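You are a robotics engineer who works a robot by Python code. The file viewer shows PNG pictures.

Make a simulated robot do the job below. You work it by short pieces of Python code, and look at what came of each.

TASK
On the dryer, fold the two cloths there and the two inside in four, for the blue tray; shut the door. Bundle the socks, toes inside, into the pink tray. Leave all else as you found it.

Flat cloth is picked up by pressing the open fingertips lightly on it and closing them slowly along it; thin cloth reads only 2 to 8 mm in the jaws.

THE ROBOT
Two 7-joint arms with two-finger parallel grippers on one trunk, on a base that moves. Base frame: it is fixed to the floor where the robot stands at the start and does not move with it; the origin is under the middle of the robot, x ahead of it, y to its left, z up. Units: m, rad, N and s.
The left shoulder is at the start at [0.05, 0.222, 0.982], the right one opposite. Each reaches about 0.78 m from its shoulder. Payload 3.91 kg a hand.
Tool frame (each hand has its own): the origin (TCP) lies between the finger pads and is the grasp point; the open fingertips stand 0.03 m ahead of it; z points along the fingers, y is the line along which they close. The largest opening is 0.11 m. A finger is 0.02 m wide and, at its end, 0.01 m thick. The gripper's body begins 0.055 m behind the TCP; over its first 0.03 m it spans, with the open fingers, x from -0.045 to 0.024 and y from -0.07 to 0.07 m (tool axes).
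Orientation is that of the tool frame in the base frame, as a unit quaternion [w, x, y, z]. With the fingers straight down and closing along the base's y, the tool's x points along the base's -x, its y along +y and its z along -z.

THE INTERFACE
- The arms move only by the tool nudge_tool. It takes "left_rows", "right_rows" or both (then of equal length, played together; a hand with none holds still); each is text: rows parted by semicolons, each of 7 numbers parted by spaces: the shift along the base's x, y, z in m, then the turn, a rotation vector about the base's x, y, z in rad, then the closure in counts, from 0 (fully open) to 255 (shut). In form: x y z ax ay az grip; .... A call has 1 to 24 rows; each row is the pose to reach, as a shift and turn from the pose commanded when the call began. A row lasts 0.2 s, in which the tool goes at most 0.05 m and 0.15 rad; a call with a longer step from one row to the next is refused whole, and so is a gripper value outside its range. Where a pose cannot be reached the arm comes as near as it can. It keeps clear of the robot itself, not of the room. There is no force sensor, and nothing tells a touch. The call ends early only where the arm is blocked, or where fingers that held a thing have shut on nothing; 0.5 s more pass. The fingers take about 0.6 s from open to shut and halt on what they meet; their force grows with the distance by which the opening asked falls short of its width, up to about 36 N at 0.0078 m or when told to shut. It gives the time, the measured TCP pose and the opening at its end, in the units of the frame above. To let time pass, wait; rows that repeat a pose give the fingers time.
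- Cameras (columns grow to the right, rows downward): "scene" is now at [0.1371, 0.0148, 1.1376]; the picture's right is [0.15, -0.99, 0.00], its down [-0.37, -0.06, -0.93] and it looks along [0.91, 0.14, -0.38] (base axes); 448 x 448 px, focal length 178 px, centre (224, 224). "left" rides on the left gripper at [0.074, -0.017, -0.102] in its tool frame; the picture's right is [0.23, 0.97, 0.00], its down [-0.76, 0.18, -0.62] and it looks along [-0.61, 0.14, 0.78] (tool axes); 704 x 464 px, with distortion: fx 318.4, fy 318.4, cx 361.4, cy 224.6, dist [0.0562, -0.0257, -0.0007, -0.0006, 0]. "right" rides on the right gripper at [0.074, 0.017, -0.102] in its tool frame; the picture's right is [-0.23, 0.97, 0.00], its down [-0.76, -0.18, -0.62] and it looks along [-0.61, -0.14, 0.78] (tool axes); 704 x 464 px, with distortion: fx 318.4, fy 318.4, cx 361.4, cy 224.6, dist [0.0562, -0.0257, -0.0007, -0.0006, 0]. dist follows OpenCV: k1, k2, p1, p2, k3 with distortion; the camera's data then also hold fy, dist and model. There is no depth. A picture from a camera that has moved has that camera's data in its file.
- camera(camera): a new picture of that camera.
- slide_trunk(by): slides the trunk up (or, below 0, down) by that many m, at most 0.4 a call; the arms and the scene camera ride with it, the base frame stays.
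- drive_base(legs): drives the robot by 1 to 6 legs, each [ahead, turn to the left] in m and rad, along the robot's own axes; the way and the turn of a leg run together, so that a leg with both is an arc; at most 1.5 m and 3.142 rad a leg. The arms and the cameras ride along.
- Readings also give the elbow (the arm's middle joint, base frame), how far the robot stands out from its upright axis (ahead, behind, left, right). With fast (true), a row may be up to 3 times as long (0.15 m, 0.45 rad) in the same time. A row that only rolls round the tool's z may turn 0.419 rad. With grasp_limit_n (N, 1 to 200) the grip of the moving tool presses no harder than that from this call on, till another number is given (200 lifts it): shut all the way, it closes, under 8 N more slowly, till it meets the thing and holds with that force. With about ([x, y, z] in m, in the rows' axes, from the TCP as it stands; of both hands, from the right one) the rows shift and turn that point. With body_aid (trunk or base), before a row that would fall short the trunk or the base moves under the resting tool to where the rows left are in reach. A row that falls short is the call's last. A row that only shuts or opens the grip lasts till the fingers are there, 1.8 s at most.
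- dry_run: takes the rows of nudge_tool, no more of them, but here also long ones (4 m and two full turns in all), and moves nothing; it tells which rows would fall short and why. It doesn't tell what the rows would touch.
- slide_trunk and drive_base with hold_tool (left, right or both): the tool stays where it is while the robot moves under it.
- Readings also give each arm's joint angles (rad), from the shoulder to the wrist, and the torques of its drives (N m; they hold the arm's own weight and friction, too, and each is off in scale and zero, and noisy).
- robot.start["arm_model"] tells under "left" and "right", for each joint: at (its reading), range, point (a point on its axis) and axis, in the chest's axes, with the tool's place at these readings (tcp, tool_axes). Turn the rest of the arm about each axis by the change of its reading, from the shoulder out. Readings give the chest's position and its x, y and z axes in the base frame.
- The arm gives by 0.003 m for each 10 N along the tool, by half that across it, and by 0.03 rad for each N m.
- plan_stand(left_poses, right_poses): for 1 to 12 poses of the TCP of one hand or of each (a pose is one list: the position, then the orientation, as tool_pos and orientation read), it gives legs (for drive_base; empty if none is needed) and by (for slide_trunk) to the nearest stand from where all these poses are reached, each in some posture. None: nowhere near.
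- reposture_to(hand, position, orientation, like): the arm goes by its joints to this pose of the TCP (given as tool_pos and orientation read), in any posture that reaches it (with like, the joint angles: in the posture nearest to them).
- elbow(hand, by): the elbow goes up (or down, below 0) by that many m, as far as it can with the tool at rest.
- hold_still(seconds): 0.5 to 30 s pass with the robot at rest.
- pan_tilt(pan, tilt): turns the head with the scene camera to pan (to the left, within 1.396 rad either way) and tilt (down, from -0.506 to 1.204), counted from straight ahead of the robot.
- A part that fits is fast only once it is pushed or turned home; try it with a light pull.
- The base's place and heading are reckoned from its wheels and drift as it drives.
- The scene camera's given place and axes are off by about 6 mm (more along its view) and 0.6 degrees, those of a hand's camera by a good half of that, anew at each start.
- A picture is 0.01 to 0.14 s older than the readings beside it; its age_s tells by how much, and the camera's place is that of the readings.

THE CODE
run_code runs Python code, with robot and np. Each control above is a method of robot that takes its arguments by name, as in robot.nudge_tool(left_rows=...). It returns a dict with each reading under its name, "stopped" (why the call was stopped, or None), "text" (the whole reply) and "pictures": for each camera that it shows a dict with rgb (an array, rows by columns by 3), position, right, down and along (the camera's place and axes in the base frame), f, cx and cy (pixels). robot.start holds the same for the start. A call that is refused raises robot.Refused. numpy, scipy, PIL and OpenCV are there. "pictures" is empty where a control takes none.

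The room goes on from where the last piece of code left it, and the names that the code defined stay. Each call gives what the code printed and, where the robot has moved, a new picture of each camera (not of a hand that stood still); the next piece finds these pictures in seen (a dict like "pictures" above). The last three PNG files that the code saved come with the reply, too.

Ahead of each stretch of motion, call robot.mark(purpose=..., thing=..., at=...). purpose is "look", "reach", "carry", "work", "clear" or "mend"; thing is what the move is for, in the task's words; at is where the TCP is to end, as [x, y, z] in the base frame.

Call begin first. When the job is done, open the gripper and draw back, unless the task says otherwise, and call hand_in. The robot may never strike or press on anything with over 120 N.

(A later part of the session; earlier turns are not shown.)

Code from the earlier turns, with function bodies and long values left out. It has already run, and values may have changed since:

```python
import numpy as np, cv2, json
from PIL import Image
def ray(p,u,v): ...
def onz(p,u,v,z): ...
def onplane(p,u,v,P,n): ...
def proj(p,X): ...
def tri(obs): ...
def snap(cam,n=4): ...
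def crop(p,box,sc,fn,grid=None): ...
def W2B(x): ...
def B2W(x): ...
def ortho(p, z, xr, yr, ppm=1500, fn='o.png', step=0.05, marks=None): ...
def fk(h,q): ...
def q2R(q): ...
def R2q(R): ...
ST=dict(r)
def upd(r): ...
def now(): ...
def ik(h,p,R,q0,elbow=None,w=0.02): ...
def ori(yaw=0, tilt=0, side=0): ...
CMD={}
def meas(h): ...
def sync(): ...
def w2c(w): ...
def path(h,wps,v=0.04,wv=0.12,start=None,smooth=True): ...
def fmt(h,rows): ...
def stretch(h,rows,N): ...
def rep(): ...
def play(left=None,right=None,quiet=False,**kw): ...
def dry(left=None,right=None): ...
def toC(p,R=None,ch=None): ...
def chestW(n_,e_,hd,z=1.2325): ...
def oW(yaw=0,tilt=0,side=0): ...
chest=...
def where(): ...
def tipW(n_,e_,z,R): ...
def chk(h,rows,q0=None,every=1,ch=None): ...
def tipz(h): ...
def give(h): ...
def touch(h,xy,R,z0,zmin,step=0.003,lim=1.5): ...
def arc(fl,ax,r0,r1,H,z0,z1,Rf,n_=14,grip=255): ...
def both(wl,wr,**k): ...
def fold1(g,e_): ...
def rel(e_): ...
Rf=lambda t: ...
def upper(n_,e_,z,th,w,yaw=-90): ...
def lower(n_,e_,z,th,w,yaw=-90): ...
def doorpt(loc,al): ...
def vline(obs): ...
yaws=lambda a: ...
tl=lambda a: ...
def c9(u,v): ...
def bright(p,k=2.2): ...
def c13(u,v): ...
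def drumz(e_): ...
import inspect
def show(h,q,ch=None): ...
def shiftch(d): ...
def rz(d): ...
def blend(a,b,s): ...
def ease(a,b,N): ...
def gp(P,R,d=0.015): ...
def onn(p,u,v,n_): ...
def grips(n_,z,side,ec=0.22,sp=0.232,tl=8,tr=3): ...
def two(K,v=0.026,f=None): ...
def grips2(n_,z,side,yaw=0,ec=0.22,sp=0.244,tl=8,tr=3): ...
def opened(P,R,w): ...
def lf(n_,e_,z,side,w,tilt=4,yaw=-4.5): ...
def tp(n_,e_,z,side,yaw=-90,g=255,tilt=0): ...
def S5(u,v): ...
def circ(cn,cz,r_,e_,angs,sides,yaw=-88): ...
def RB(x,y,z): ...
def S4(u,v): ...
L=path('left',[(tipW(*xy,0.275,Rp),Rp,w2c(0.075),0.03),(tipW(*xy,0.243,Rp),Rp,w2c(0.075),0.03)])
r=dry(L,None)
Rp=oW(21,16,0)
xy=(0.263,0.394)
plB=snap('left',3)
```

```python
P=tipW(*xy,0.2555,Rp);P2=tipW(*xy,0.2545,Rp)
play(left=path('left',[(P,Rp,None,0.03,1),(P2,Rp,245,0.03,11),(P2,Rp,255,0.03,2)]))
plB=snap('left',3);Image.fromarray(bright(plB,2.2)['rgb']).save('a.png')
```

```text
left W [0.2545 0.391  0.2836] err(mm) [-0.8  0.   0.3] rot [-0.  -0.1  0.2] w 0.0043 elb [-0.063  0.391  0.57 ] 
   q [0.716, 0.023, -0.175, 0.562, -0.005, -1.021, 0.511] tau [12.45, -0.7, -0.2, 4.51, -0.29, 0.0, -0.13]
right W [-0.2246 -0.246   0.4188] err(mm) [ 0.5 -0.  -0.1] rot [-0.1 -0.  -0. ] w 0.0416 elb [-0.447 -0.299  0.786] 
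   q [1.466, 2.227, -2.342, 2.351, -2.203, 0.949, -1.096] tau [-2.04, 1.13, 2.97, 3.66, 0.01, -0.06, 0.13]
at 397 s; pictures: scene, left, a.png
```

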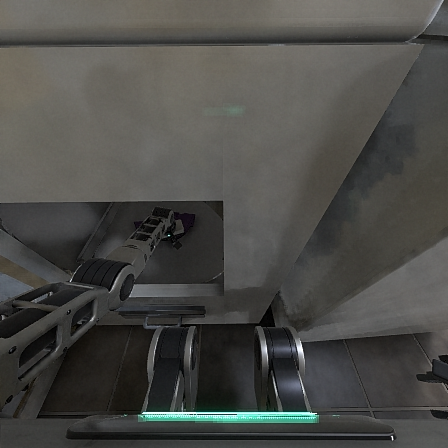

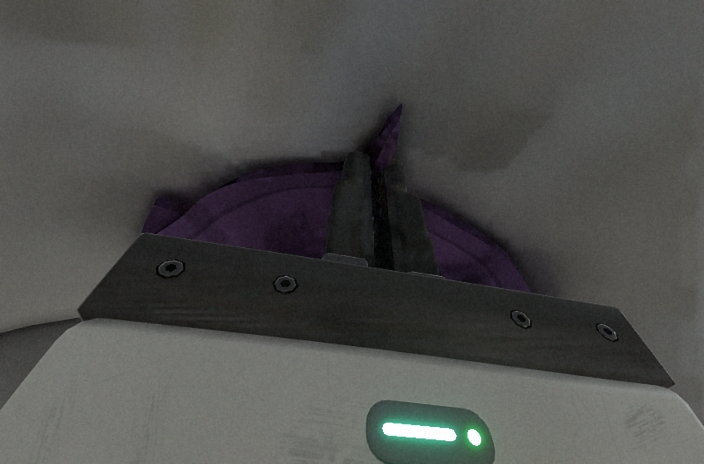

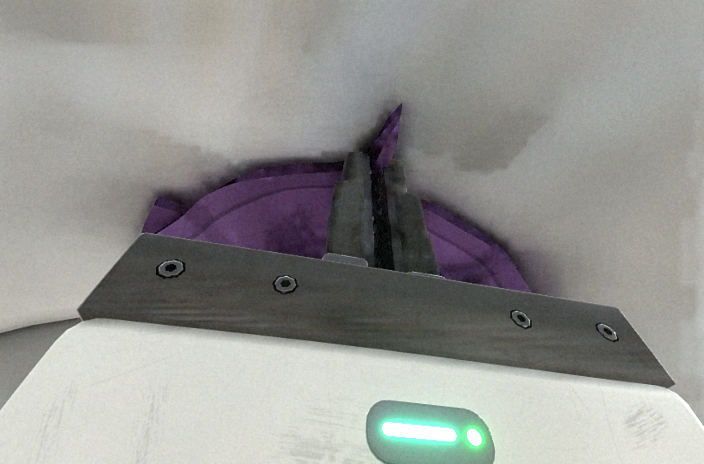

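```python
robot.mark(purpose='carry',thing='purple cloth from the dryer',at=list(W2B([0.15,0.375,0.56])))
L=path('left',[(W2B([0.245,0.39,0.32]),oW(18,16,0),255,0.015),(W2B([0.20,0.38,0.42]),oW(8,24,0),255,0.03)])
chk('left',L,every=3)
play(L,None)
plB=snap('left',2);Image.fromarray(bright(plB,2.2)['rgb']).save('a.png');ps=snap('scene',2);crop(bright(ps,1.8),(100,180,260,300),5,'b.png')
```

```text
0 [0.252 0.391 0.296] [ 0.67  0.03 -0.18  0.69  0.01 -1.1   0.48] err 0.0000 0.000 elb [-0.07  0.39  0.56]
3 [0.234 0.388 0.345] [ 0.52  0.08 -0.18  1.11  0.03 -1.32  0.42] err 0.0000 0.000 elb [-0.11  0.41  0.53]
6 [0.2  0.38 0.42] [ 0.37  0.14 -0.2   1.58  0.07 -1.52  0.34] err 0.0000 0.000 elb [-0.15  0.43  0.51]
left W [0.1985 0.3802 0.4197] err(mm) [-1.5  0.2 -0.3] rot [0.1 0.  0.1] w 0.0041 elb [-0.148  0.434  0.515] 
   q [0.372, 0.166, -0.229, 1.59, 0.094, -1.524, 0.365] tau [11.45, -0.6, 1.47, 4.78, -0.27, 0.3, -0.17]
right W [-0.2246 -0.246   0.4189] err(mm) [ 0.5 -0.   0. ] rot [-0.1 -0.  -0. ] w 0.0416 elb [-0.447 -0.299  0.786] 
   q [1.468, 2.225, -2.344, 2.349, -2.204, 0.948, -1.096] tau [-2.07, 1.3, 2.97, 3.66, -0.01, -0.06, 0.12]
at 399 s; pictures: scene, left, a.png, b.png
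```

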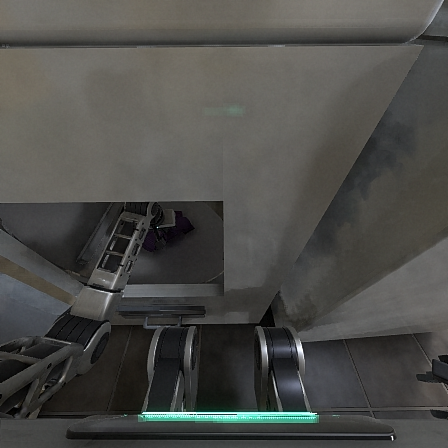

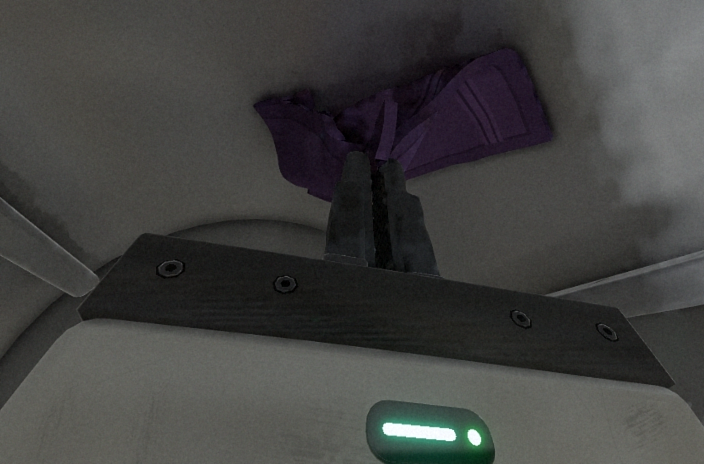

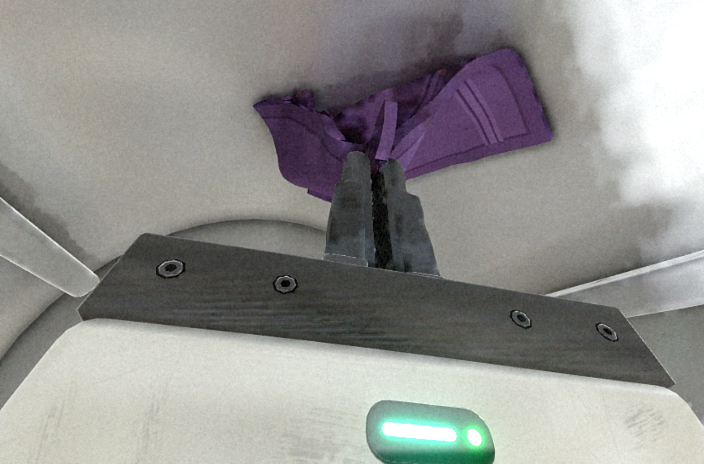

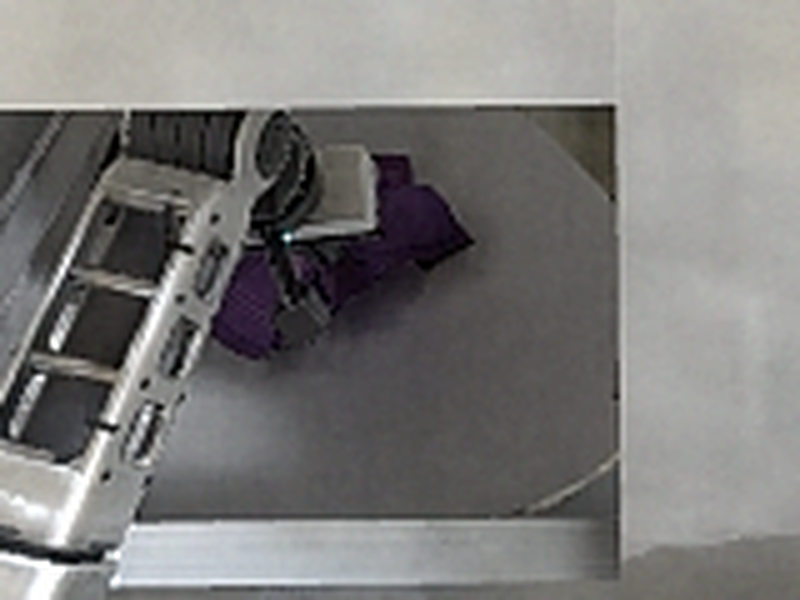

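```python
L=path('left',[(W2B([0.175,0.375,0.50]),oW(3,42,0),255,0.028),(W2B([0.165,0.37,0.585]),oW(0,68,0),255,0.028)])
q=np.array(ST['left_joint angles']);c,Rc=chest()
for i,(P,R,g) in enumerate(L):
    q,ep_,er,pts=ik('left',*toC(P,R,(c,Rc)),q,w=0.01);print(i,q.round(2),show('left',q))
play(L,None)
plB=snap('left',2);Image.fromarray(bright(plB,2.2)['rgb']).save('a.png');ps=snap('scene',2);crop(bright(ps,1.8),(100,180,260,300),5,'b.png')
```

```text
0 [ 0.32  0.19 -0.23  1.74  0.08 -1.51  0.36] [array([-0.164,  0.44 ,  0.51 ]), array([0.097, 0.368, 0.611])]
1 [ 0.26  0.21 -0.23  1.87  0.06 -1.48  0.36] [array([-0.178,  0.447,  0.506]), array([0.072, 0.368, 0.627])]
2 [ 0.22  0.24 -0.23  1.99  0.05 -1.45  0.35] [array([-0.191,  0.454,  0.503]), array([0.048, 0.368, 0.641])]
3 [ 0.18  0.25 -0.23  2.07  0.02 -1.38  0.36] [array([-0.202,  0.458,  0.501]), array([0.03 , 0.368, 0.647])]
4 [ 0.14  0.26 -0.23  2.14 -0.02 -1.3   0.37] [array([-0.213,  0.461,  0.499]), array([0.014, 0.369, 0.651])]
5 [ 0.11  0.27 -0.23  2.19 -0.05 -1.21  0.38] [array([-0.223,  0.464,  0.498]), array([0.   , 0.369, 0.654])]
6 [ 0.07  0.28 -0.22  2.24 -0.09 -1.11  0.39] [array([-0.232,  0.466,  0.497]), array([-0.011,  0.37 ,  0.656])]
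left W [0.1635 0.3704 0.5853] err(mm) [-1.5  0.4  0.3] rot [0.1 0.1 0. ] w 0.0038 elb [-0.232  0.47   0.497] 
   q [0.077, 0.29, -0.227, 2.246, -0.089, -1.121, 0.398] tau [7.54, 0.84, 1.53, 4.79, -0.41, 0.75, -0.21]
right W [-0.2244 -0.2461  0.4188] err(mm) [ 0.6 -0.  -0.1] rot [-0.1 -0.  -0. ] w 0.0416 elb [-0.447 -0.299  0.785] 
   q [1.466, 2.227, -2.342, 2.351, -2.203, 0.949, -1.096] tau [-2.37, 1.75, 3.15, 3.95, 0.03, -0.03, 0.12]
at 402 s; pictures: scene, left, a.png, b.png
```

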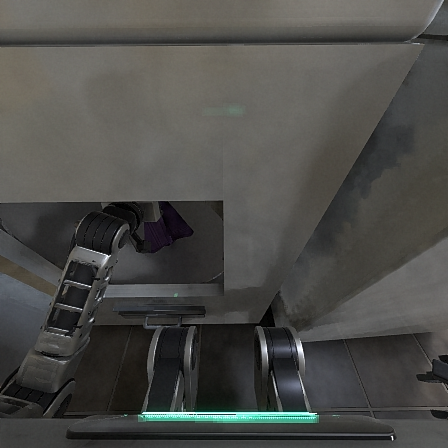

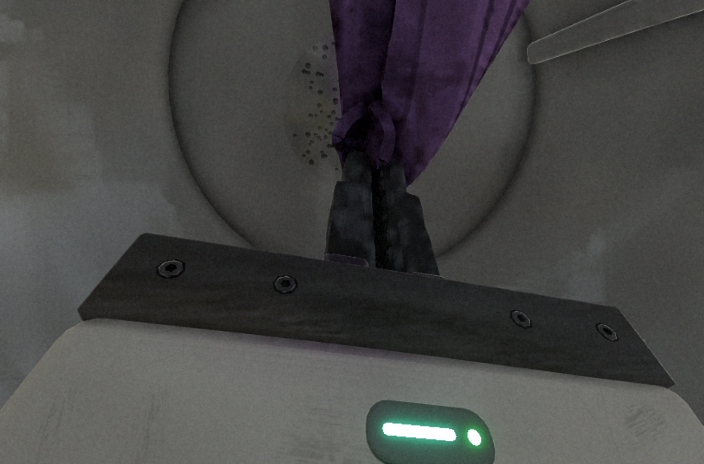

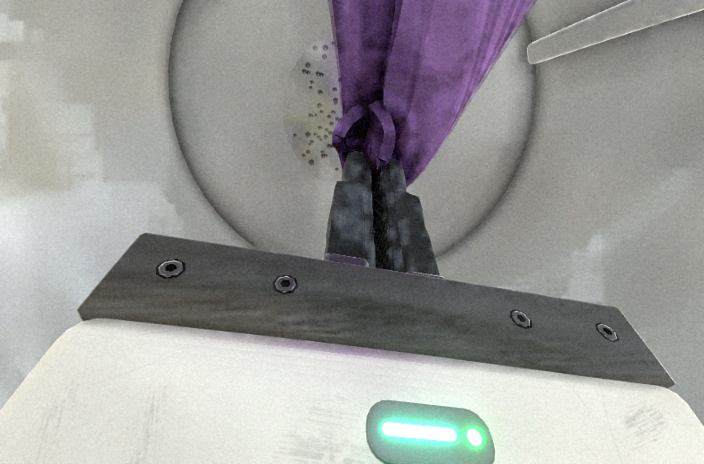

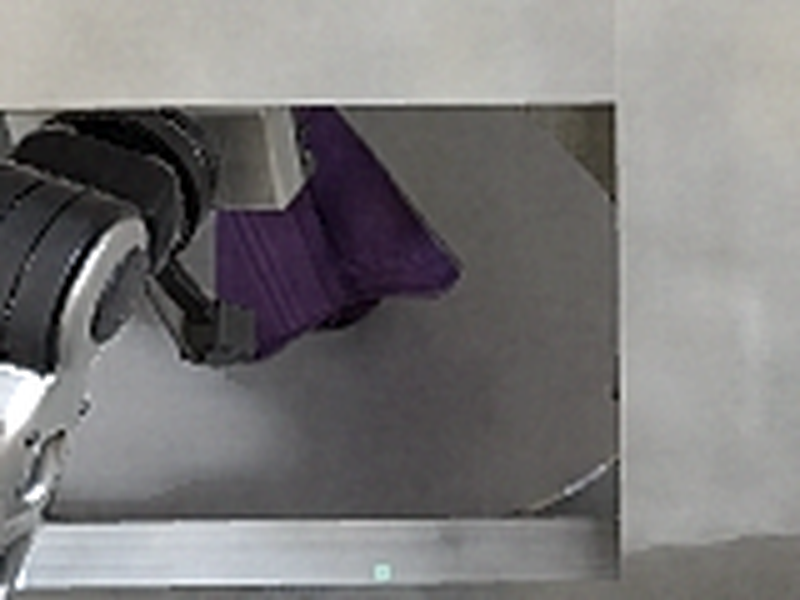

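```python
p1=snap('left',6);w1=ST['left_width']
upd(robot.hold_still(seconds=1.5));p2=snap('left',6);print(w1,ST['left_width'])
Image.fromarray(np.hstack([np.array(crop(bright(p,3.2),(310,70,440,220),5,'t.png')) for p in (p1,p2)])).save('a.png')
```

```text
0.0038 0.0038
at 406 s; pictures: scene, t.png, a.png
```

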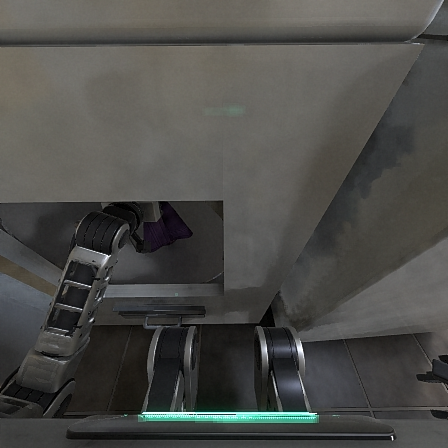

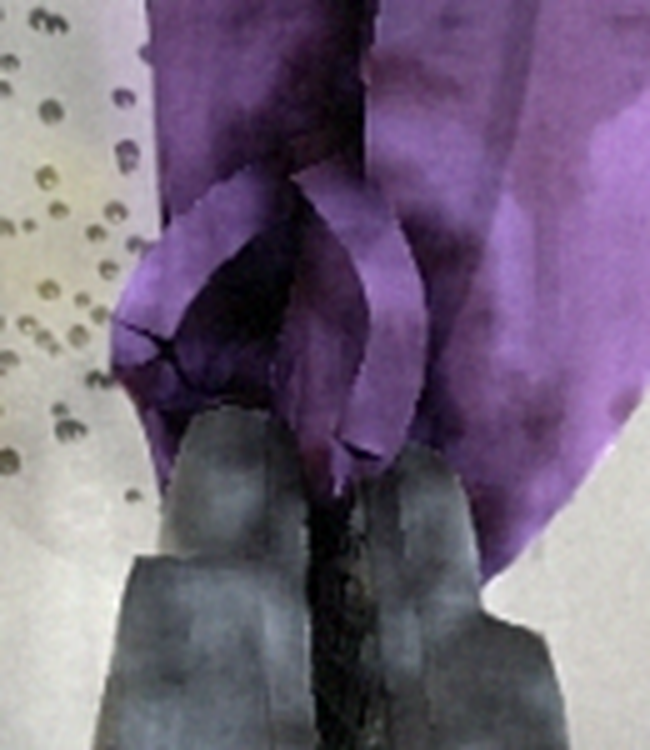

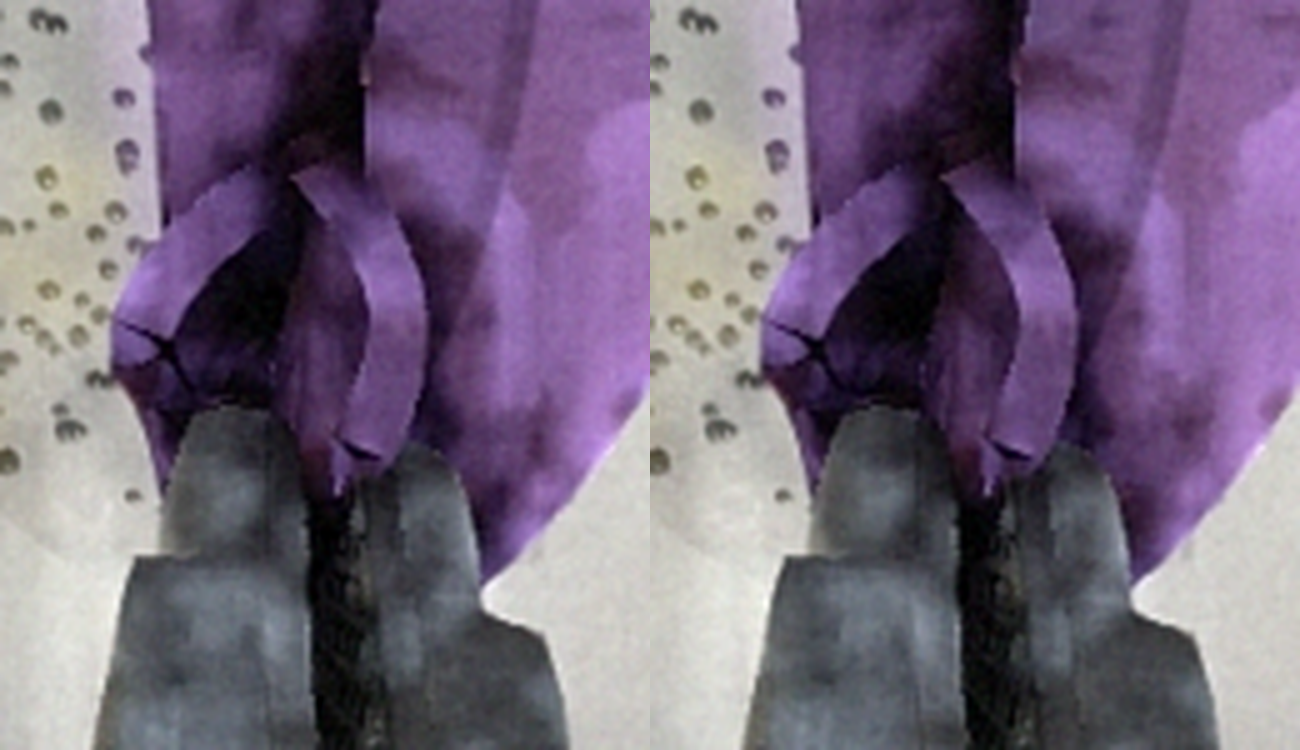

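```python
Rq=oW(0,8,0)
L=path('left',[(W2B([0.17,0.375,0.50]),oW(0,42,0),255,0.035),(W2B([0.155,0.385,0.40]),oW(0,18,0),255,0.035),(tipW(0.14,0.39,0.30,Rq),Rq,255,0.025)])
chk('left',L,every=3)
robot.mark(purpose='mend',thing='purple cloth: take a deeper grip',at=list(L[-1][0]))
play(L,None)
plB=snap('left',3);Image.fromarray(bright(plB,2.2)['rgb']).save('a.png');ps=snap('scene',3);crop(bright(ps,1.8),(100,180,260,300),5,'b.png')
```

```text
0 [0.166 0.371 0.564] [ 0.11  0.29 -0.23  2.2  -0.04 -1.21  0.38] err 0.0000 0.000 elb [-0.22  0.47  0.5 ]
3 [0.17  0.375 0.5  ] [ 0.21  0.28 -0.24  2.02  0.11 -1.44  0.33] err 0.0000 0.000 elb [-0.19  0.47  0.5 ]
6 [0.159 0.382 0.425] [ 0.26  0.26 -0.24  1.78  0.21 -1.56  0.29] err 0.0000 0.000 elb [-0.18  0.46  0.51]
9 [0.142 0.388 0.353] [ 0.28  0.24 -0.26  1.54  0.25 -1.56  0.25] err 0.0000 0.000 elb [-0.17  0.45  0.51]
10 [0.136 0.39  0.33 ] [ 0.29  0.23 -0.26  1.45  0.26 -1.54  0.23] err 0.0000 0.000 elb [-0.17  0.45  0.51]
left W [0.1344 0.3905 0.3293] err(mm) [-1.5  0.5 -0.4] rot [-0.1  0.3  0.2] w 0.0038 elb [-0.173  0.452  0.508] 
   q [0.283, 0.232, -0.264, 1.452, 0.267, -1.538, 0.234] tau [9.79, 0.8, 1.48, 5.62, -0.08, -0.11, -0.24]
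right W [-0.2246 -0.246   0.4189] err(mm) [ 0.5 -0.   0. ] rot [-0.1 -0.  -0. ] w 0.0416 elb [-0.447 -0.299  0.786] 
   q [1.466, 2.227, -2.342, 2.351, -2.203, 0.949, -1.096] tau [-2.02, 1.27, 2.97, 3.65, -0.02, -0.09, 0.16]
at 409 s; pictures: scene, left, a.png, b.png
```

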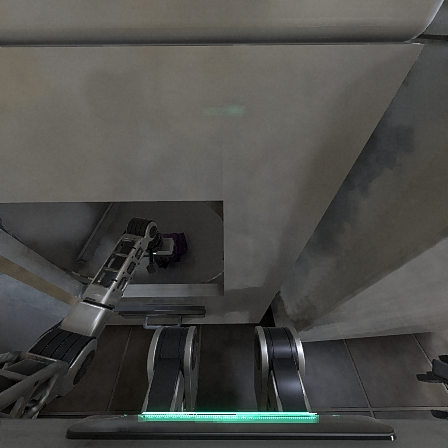

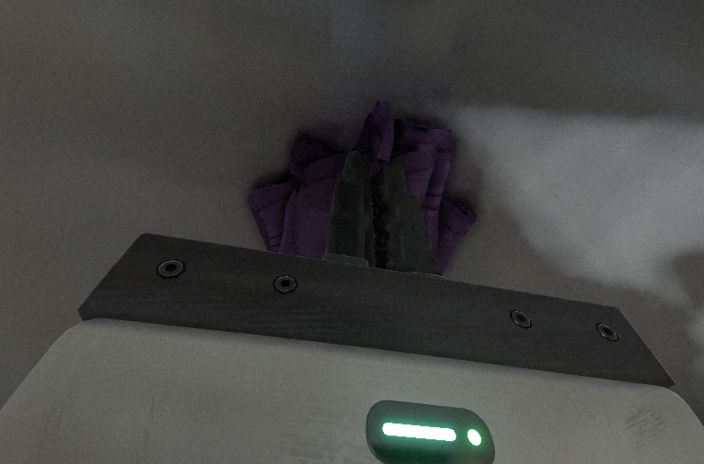

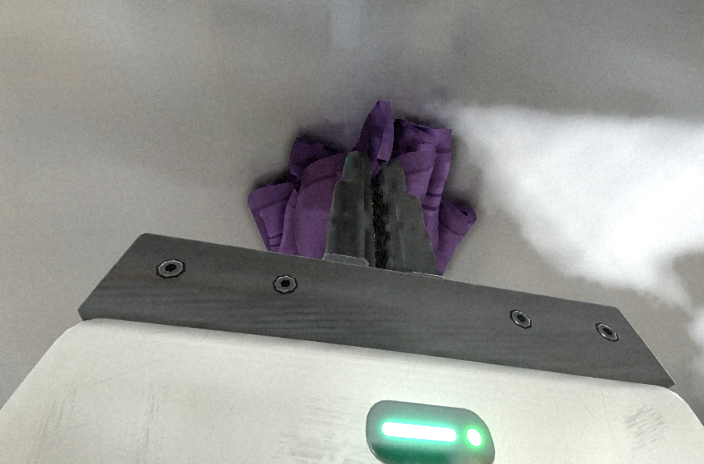

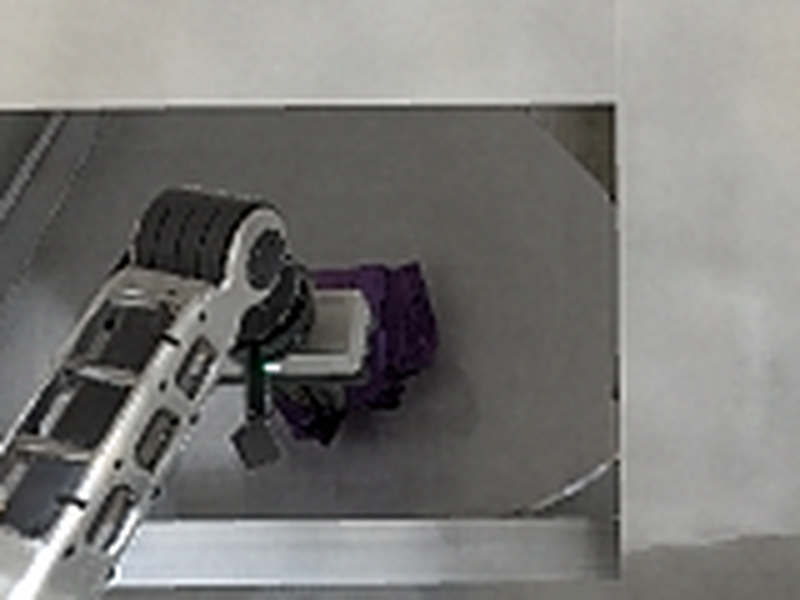

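```python
P0=CMD['left'][0];P1=tipW(0.148,0.39,0.269,Rq)
L=path('left',[(P0,Rq,w2c(0.05),0.03,2),(P1,Rq,w2c(0.055),0.012),(P1,Rq,255,0.03,6),(P1,Rq,255)])
play(L,None)
if ST['left_width']>0.005:
    robot.mark(purpose='carry',thing='purple cloth from the dryer',at=list(W2B([0.15,0.37,0.575])))
    L=path('left',[(W2B([0.15,0.385,0.36]),oW(0,16,0),255,0.022),(W2B([0.16,0.375,0.46]),oW(0,38,0),255,0.032),(W2B([0.165,0.37,0.585]),oW(0,70,0),255,0.032)])
    play(L,None)
plB=snap('left',3);Image.fromarray(bright(plB,2.2)['rgb']).save('a.png');ps=snap('scene',3);crop(bright(ps,1.8),(100,180,260,300),5,'b.png')
```

```text
left W [0.1433 0.3904 0.2987] err(mm) [-0.5  0.4 -0. ] rot [0.2 0.1 0.2] w 0.0051 elb [-0.164  0.445  0.509] 
   q [0.312, 0.209, -0.279, 1.306, 0.248, -1.428, 0.216] tau [9.76, 0.54, 1.95, 5.14, -0.14, -0.07, -0.05]
right W [-0.2246 -0.246   0.4188] err(mm) [ 0.5 -0.  -0.1] rot [-0.1 -0.  -0. ] w 0.0416 elb [-0.447 -0.299  0.786] 
   q [1.466, 2.227, -2.342, 2.351, -2.203, 0.949, -1.096] tau [-2.05, 1.17, 2.94, 3.75, -0.01, -0.08, 0.14]
left W [0.1642 0.3708 0.5846] err(mm) [-0.8  0.8 -0.4] rot [ 0.2 -0.2  0.1] w 0.0051 elb [-0.239  0.466  0.495] 
   q [0.052, 0.276, -0.222, 2.239, -0.122, -1.061, 0.396] tau [6.91, -0.13, 0.75, 5.09, -0.63, 0.84, -0.11]
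right W [-0.2246 -0.246   0.4188] err(mm) [ 0.5 -0.  -0.1] rot [-0.1 -0.  -0. ] w 0.0416 elb [-0.447 -0.299  0.786] 
   q [1.466, 2.227, -2.342, 2.351, -2.203, 0.949, -1.096] tau [-1.96, 1.16, 2.92, 3.8, 0.0, -0.08, 0.13]
at 417 s; pictures: scene, left, a.png, b.png
```

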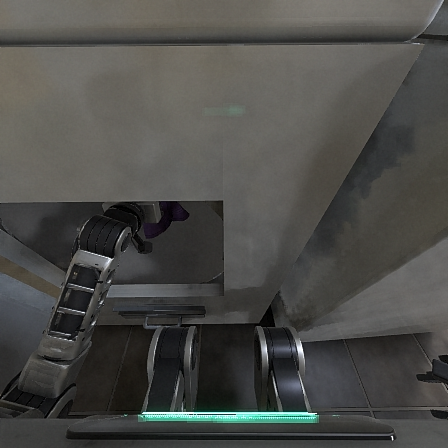

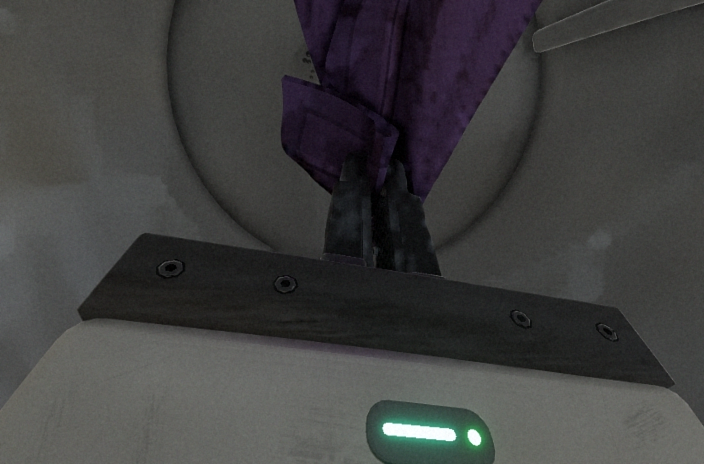

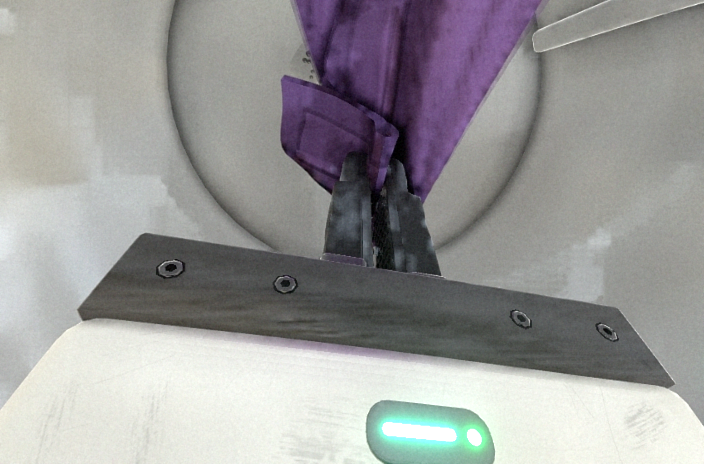

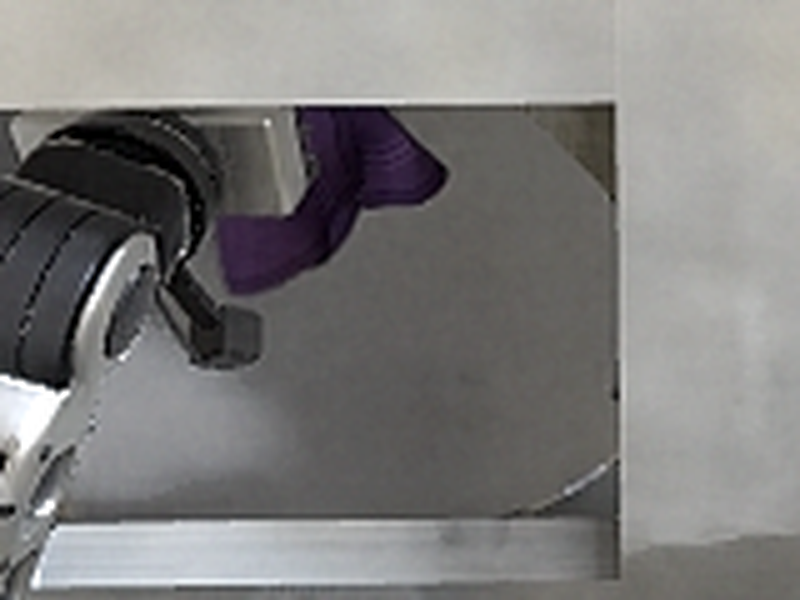

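```python
robot.mark(purpose='carry',thing='purple cloth out of the dryer',at=list(W2B([-0.16,0.37,0.585])))
r=upd(robot.drive_base(legs=[[-0.32,0]]));print(r['stopped']);sync();print(ST['left_width']);where()
ps=snap('scene',3);crop(bright(ps,1.3),(60,80,330,330),3.5,'a.png')
if not r['stopped'] and ST['left_width']>0.004:
    robot.mark(purpose='carry',thing='purple cloth to the dryer top',at=list(W2B([-0.16,0.37,1.035])))
    r=upd(robot.slide_trunk(by=0.4));print(r['stopped'])
    r=upd(robot.slide_trunk(by=0.05));print(r['stopped']);sync();rep();where()
    ps=snap('scene',2);crop(ps,(80,130,280,330),4.5,'b.png')
```

```text
None
0.0051
base [-0.6477  0.1648  0.    ] -0.6141440220427573 chest z 0.7815
None
None
left W [-0.1576  0.3695  1.0333] err(mm) [0. 0. 0.] rot [0. 0. 0.] w 0.0051 elb [-0.561  0.464  0.945] 
   q [0.051, 0.271, -0.223, 2.236, -0.124, -1.059, 0.394] tau [7.12, 1.12, 1.91, 5.39, -0.38, 0.64, -0.22]
right W [-0.5482 -0.2458  0.8683] err(mm) [0. 0. 0.] rot [0. 0. 0.] w 0.0416 elb [-0.771 -0.298  1.235] 
   q [1.47, 2.225, -2.346, 2.347, -2.203, 0.948, -1.098] tau [-2.3, 1.63, 3.09, 4.07, 0.07, 0.01, 0.08]
base [-0.6482  0.1647  0.    ] -0.6141440220427573 chest z 1.2319
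at 428 s; pictures: scene, right, left, a.png, b.png
```

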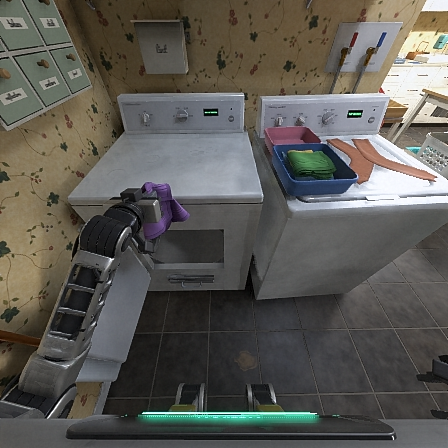

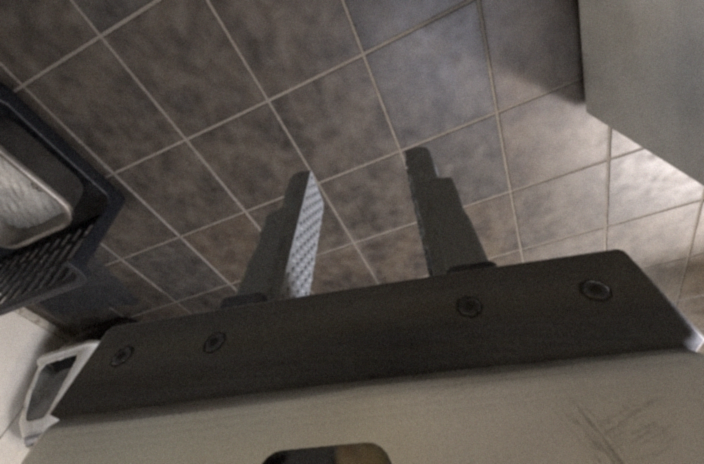

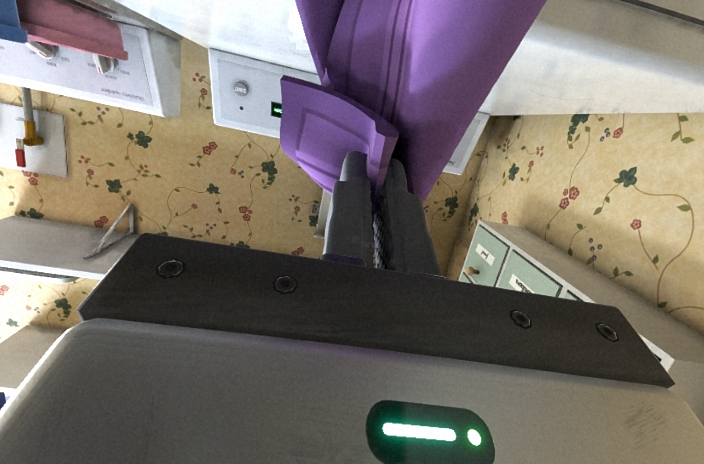

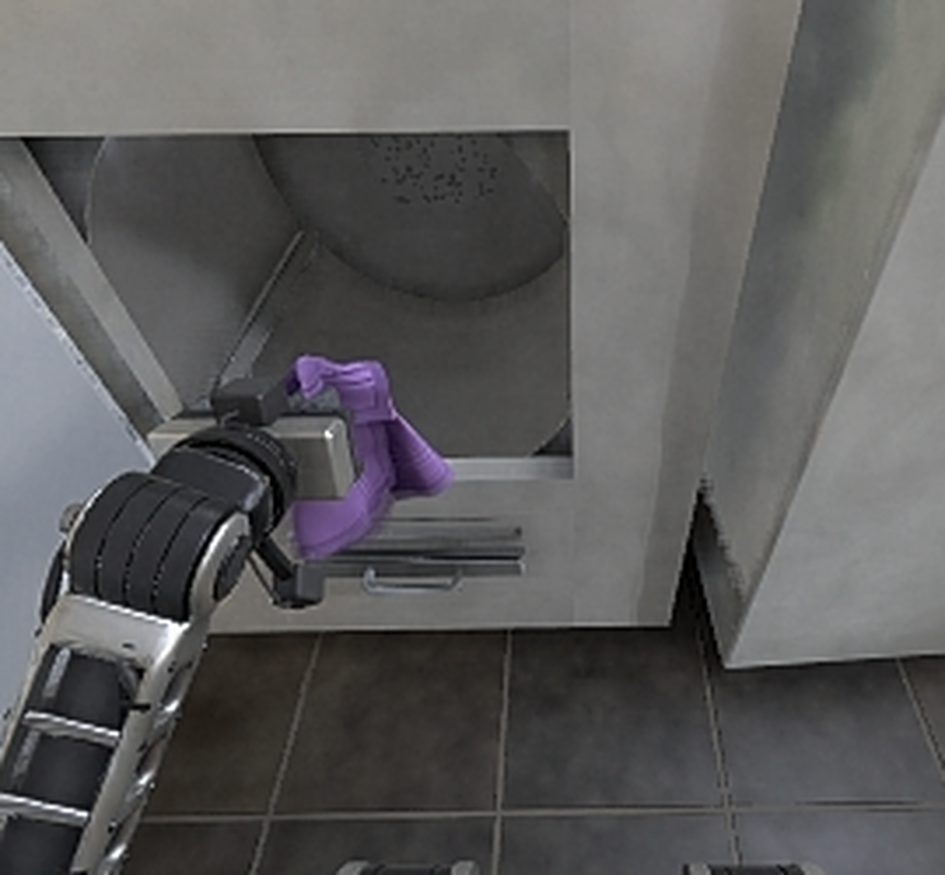

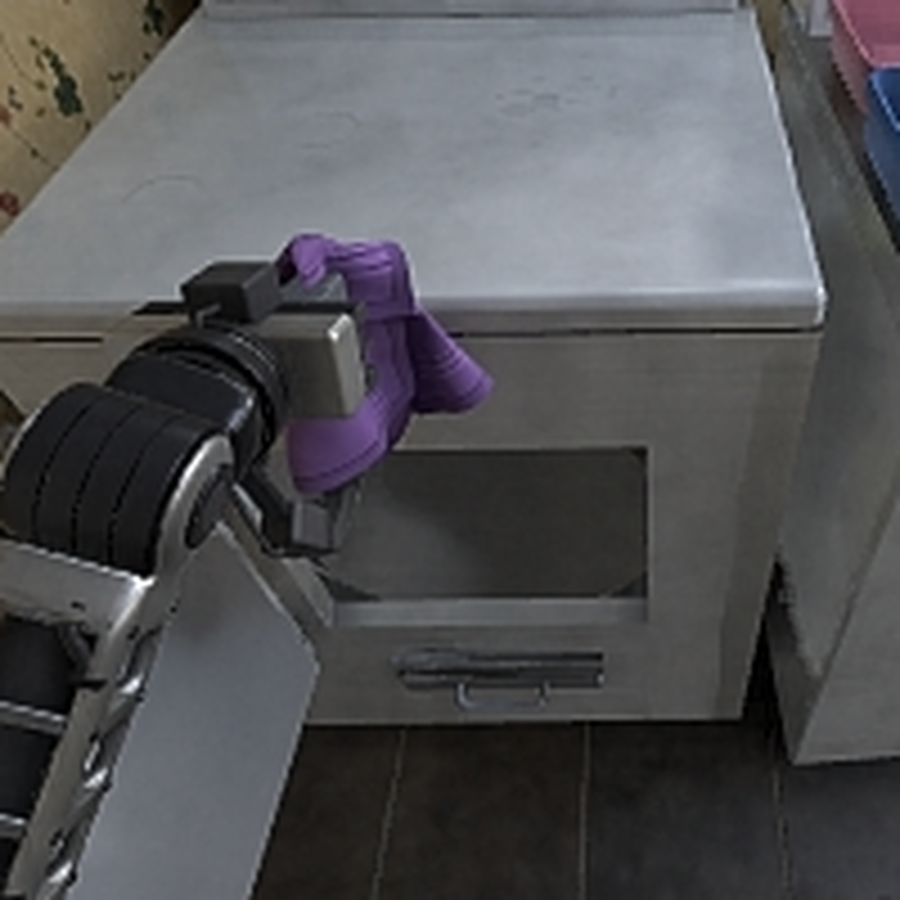

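```python
wl=ease((*CMD['left'],255),(W2B([-0.205,0.275,1.215]),oW(-25,72,0),255),14)
wr=path('right',[(W2B([-0.43,-0.22,0.92]),oW(-90,-15,0),162),(W2B([-0.30,-0.11,1.0]),oW(-90,-50,0),100),(W2B([-0.19,0.04,1.0]),oW(-90,-88,0),60)],v=0.042)
chk('left',wl,every=6);chk('right',wr,every=3);r=dry(wl,wr)
if 'every row' in r['text']:
    robot.mark(purpose='reach',thing='lowest corner of the purple cloth',at=list(W2B([-0.18,0.24,0.96])))
    play(wl,wr)
    pr=snap('right',1);ps=snap('scene',1);crop(ps,(130,70,330,270),4.5,'b.png')
```

```text
0 [-0.158  0.368  1.036] [ 0.05  0.27 -0.22  2.24 -0.12 -1.06  0.39] err 0.0000 0.000 elb [-0.56  0.47  0.95]
6 [-0.181  0.322  1.124] [ 0.27  0.31 -0.26  2.42  0.14 -1.35  0.3 ] err 0.0000 0.000 elb [-0.5   0.47  0.96]
12 [-0.204  0.276  1.213] [ 0.61  0.24 -0.27  2.46  0.4  -1.65  0.28] err 0.0000 0.000 elb [-0.41  0.45  1.  ]
13 [-0.205  0.275  1.215] [ 0.62  0.23 -0.27  2.46  0.41 -1.66  0.28] err 0.0000 0.000 elb [-0.41  0.45  1.01]
0 [-0.519 -0.239  0.881] [ 1.49  2.16 -2.26  2.33 -2.04  0.99 -1.17] err 0.0000 0.000 elb [-0.75 -0.31  1.23]
3 [-0.43 -0.22  0.92] [ 1.63  1.92 -2.12  2.2  -1.62  1.12 -1.34] err 0.0000 0.000 elb [-0.69 -0.34  1.22]
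6 [-0.365 -0.165  0.96 ] [ 1.74  1.71 -2.13  2.06 -1.19  1.09 -1.43] err 0.0000 0.000 elb [-0.62 -0.35  1.22]
9 [-0.3  -0.11  1.  ] [ 1.72  1.47 -2.11  1.89 -0.72  1.01 -1.61] err 0.0000 0.000 elb [-0.55 -0.35  1.23]
12 [-0.245 -0.035  1.   ] [ 1.46  1.18 -1.98  1.68 -0.21  0.94 -1.94] err 0.0000 0.000 elb [-0.47 -0.32  1.21]
15 [-0.19  0.04  1.  ] [ 1.21  0.87 -1.79  1.38  0.12  1.05 -2.16] err 0.0000 0.000 elb [-0.41 -0.27  1.15]
every row is in reach
left W [-0.2045  0.2747  1.2157] err(mm) [ 0.5 -0.3  0.7] rot [0.2 0.2 0.1] w 0.0051 elb [-0.409  0.451  1.008] 
   q [0.628, 0.229, -0.274, 2.456, 0.408, -1.667, 0.288] tau [8.94, 0.43, 1.8, 1.79, -0.36, 0.89, -0.21]
right W [-0.1901  0.0405  1.0007] err(mm) [-0.1  0.5  0.7] rot [-0.2 -0.   0.2] w 0.0837 elb [-0.405 -0.269  1.158] 
   q [1.236, 0.86, -1.829, 1.386, 0.15, 1.056, -2.18] tau [8.34, 2.59, 4.76, 2.09, 0.58, 0.51, 0.14]
at 432 s; pictures: scene, right, left, b.png
```

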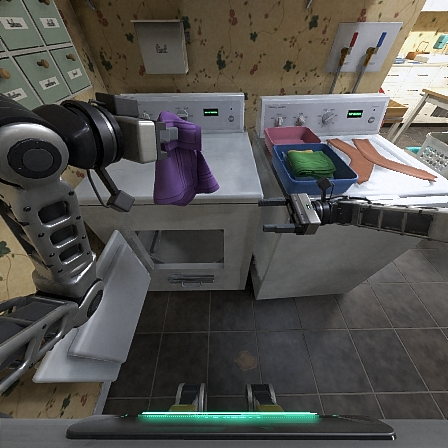

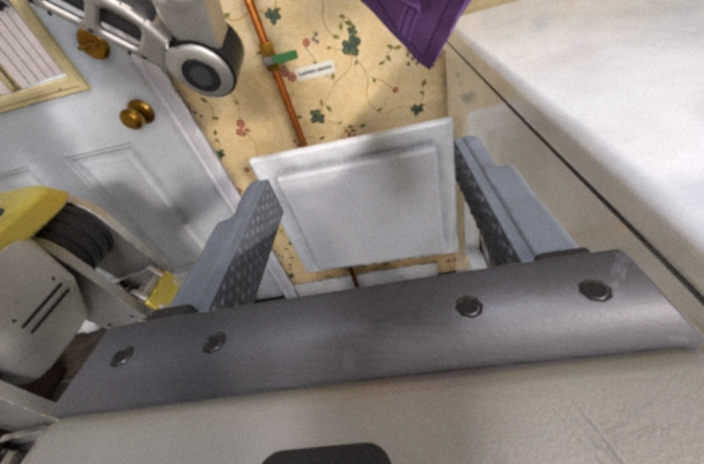

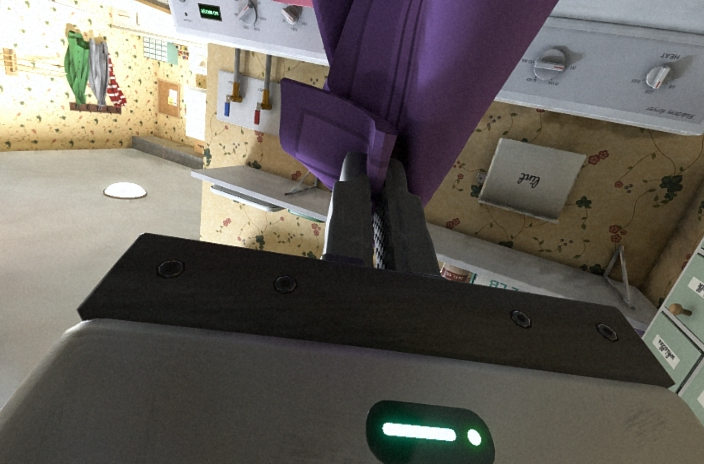

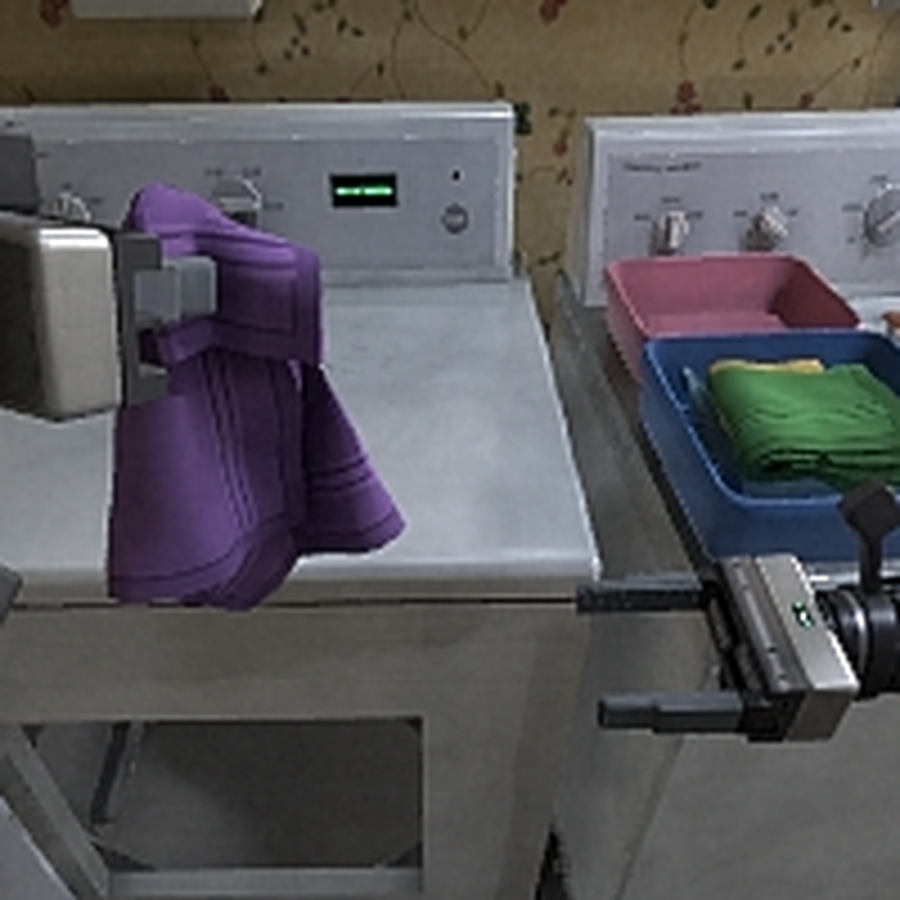

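```python
pl=snap('left',2);ps=snap('scene',3)
def S45(u,v): return (ps,130+u/4.5,70+v/4.5)
for nm,o in [('corner',[S45(323,365),(pl,283,76)]),('upper right',[S45(319,256),(pl,281,146)]),('hem line corner',[S45(297,333),(pl,301,103)]),('lower left',[S45(205,348),(pl,375,120)]),('lowest',[S45(243,610),(pr,430,67)])]:
    X,e_=tri(o);print(nm,B2W(X).round(3),np.round(e_,4))
crop(pl,(250,0,470,230),4,'a.png');crop(ps,(150,100,220,170),12,'b.png')
print(B2W(CMD['left'][0]+0.03*CMD['left'][1][:,2]))
```

```text
corner [-0.174  0.211  1.17 ] [0.001 0.001]
upper right [-0.16   0.208  1.208] [0.0024 0.0024]
hem line corner [-0.169  0.221  1.182] [0.0004 0.0004]
lower left [-0.176  0.262  1.18 ] [0.0011 0.0011]
lowest [-0.125  0.287  0.974] [0.0002 0.0002]
[-0.1791  0.2629  1.2057]
at 434 s; pictures: a.png, b.png
```

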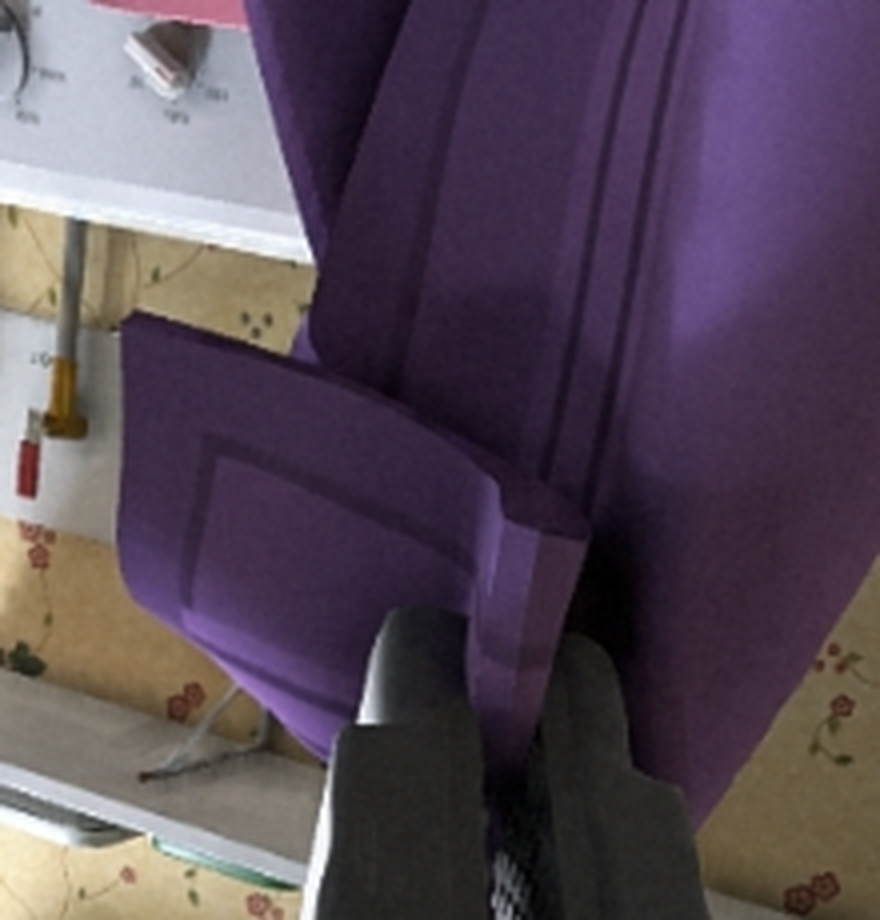

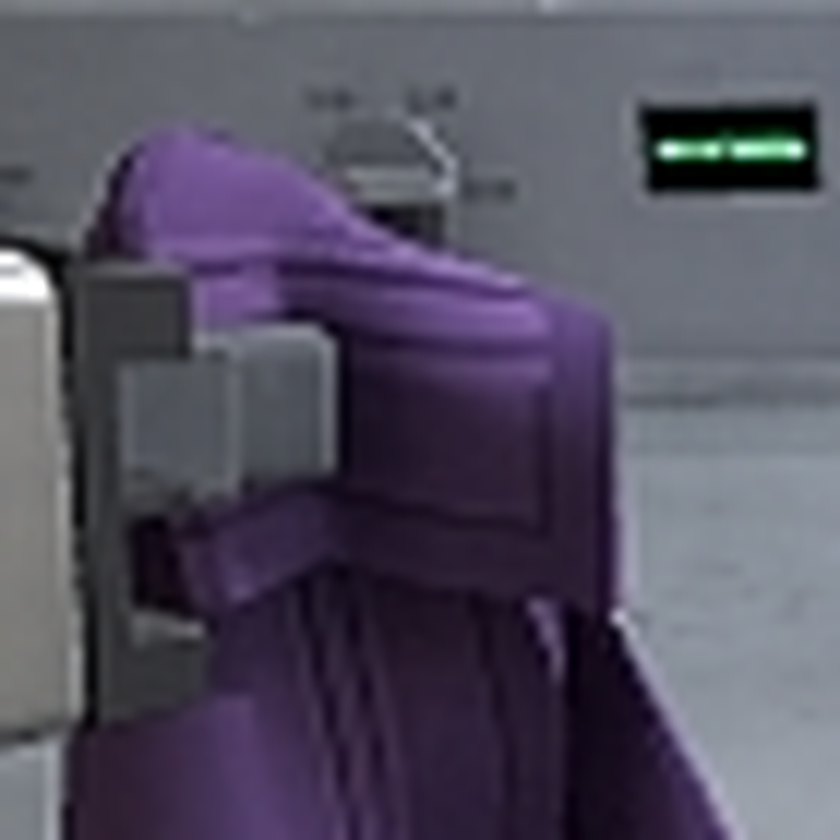

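```python
Ra=oW(-90,-92,0)
Rr=path('right',[(W2B([-0.18,0.09,1.13]),Ra,120,0.04),(W2B([-0.174,0.145,1.182]),Ra,w2c(0.036),0.03)])
chk('right',Rr+path('right',[(W2B([-0.174,0.21,1.185]),Ra,170)],start=Rr[-1]),every=3);r=dry(None,Rr+path('right',[(W2B([-0.174,0.21,1.185]),Ra,170)],start=Rr[-1]))
if 'every row' in r['text']:
    robot.mark(purpose='reach',thing='corner of the purple cloth',at=list(W2B([-0.172,0.21,1.185])))
    play(right=Rr)
    pr2=snap('right',2);ps=snap('scene',2);crop(ps,(150,90,290,200),6,'b.png');crop(pr2,(240,0,480,240),4,'a.png')
```

```text
0 [-0.187  0.053  1.032] [ 1.29  0.88 -1.82  1.46  0.16  1.01 -2.13] err 0.0000 0.000 elb [-0.4  -0.27  1.17]
3 [-0.18  0.09  1.13] [ 1.46  0.88 -1.77  1.61  0.21  0.87 -1.97] err 0.0000 0.000 elb [-0.4  -0.27  1.2 ]
6 [-0.174  0.145  1.182] [ 1.56  0.77 -1.74  1.64  0.23  0.73 -1.88] err 0.0000 0.000 elb [-0.37 -0.25  1.23]
8 [-0.174  0.21   1.185] [ 1.54  0.6  -1.71  1.61  0.26  0.59 -1.9 ] err 0.0000 0.000 elb [-0.34 -0.21  1.22]
every row is in reach
left W [-0.2044  0.2748  1.2158] err(mm) [ 0.6 -0.2  0.8] rot [0.2 0.1 0.2] w 0.0051 elb [-0.409  0.451  1.008] 
   q [0.628, 0.229, -0.274, 2.456, 0.408, -1.667, 0.288] tau [9.7, -0.33, 1.71, 2.07, -0.23, 0.91, -0.13]
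right W [-0.1747  0.1458  1.1826] err(mm) [-0.7  0.8  0.6] rot [-0.2  0.2  0.3] w 0.0356 elb [-0.372 -0.249  1.224] 
   q [1.55, 0.768, -1.723, 1.642, 0.211, 0.726, -1.857] tau [8.29, 0.83, 5.65, 1.02, 0.56, 0.21, 0.13]
at 436 s; pictures: scene, right, b.png, a.png
```

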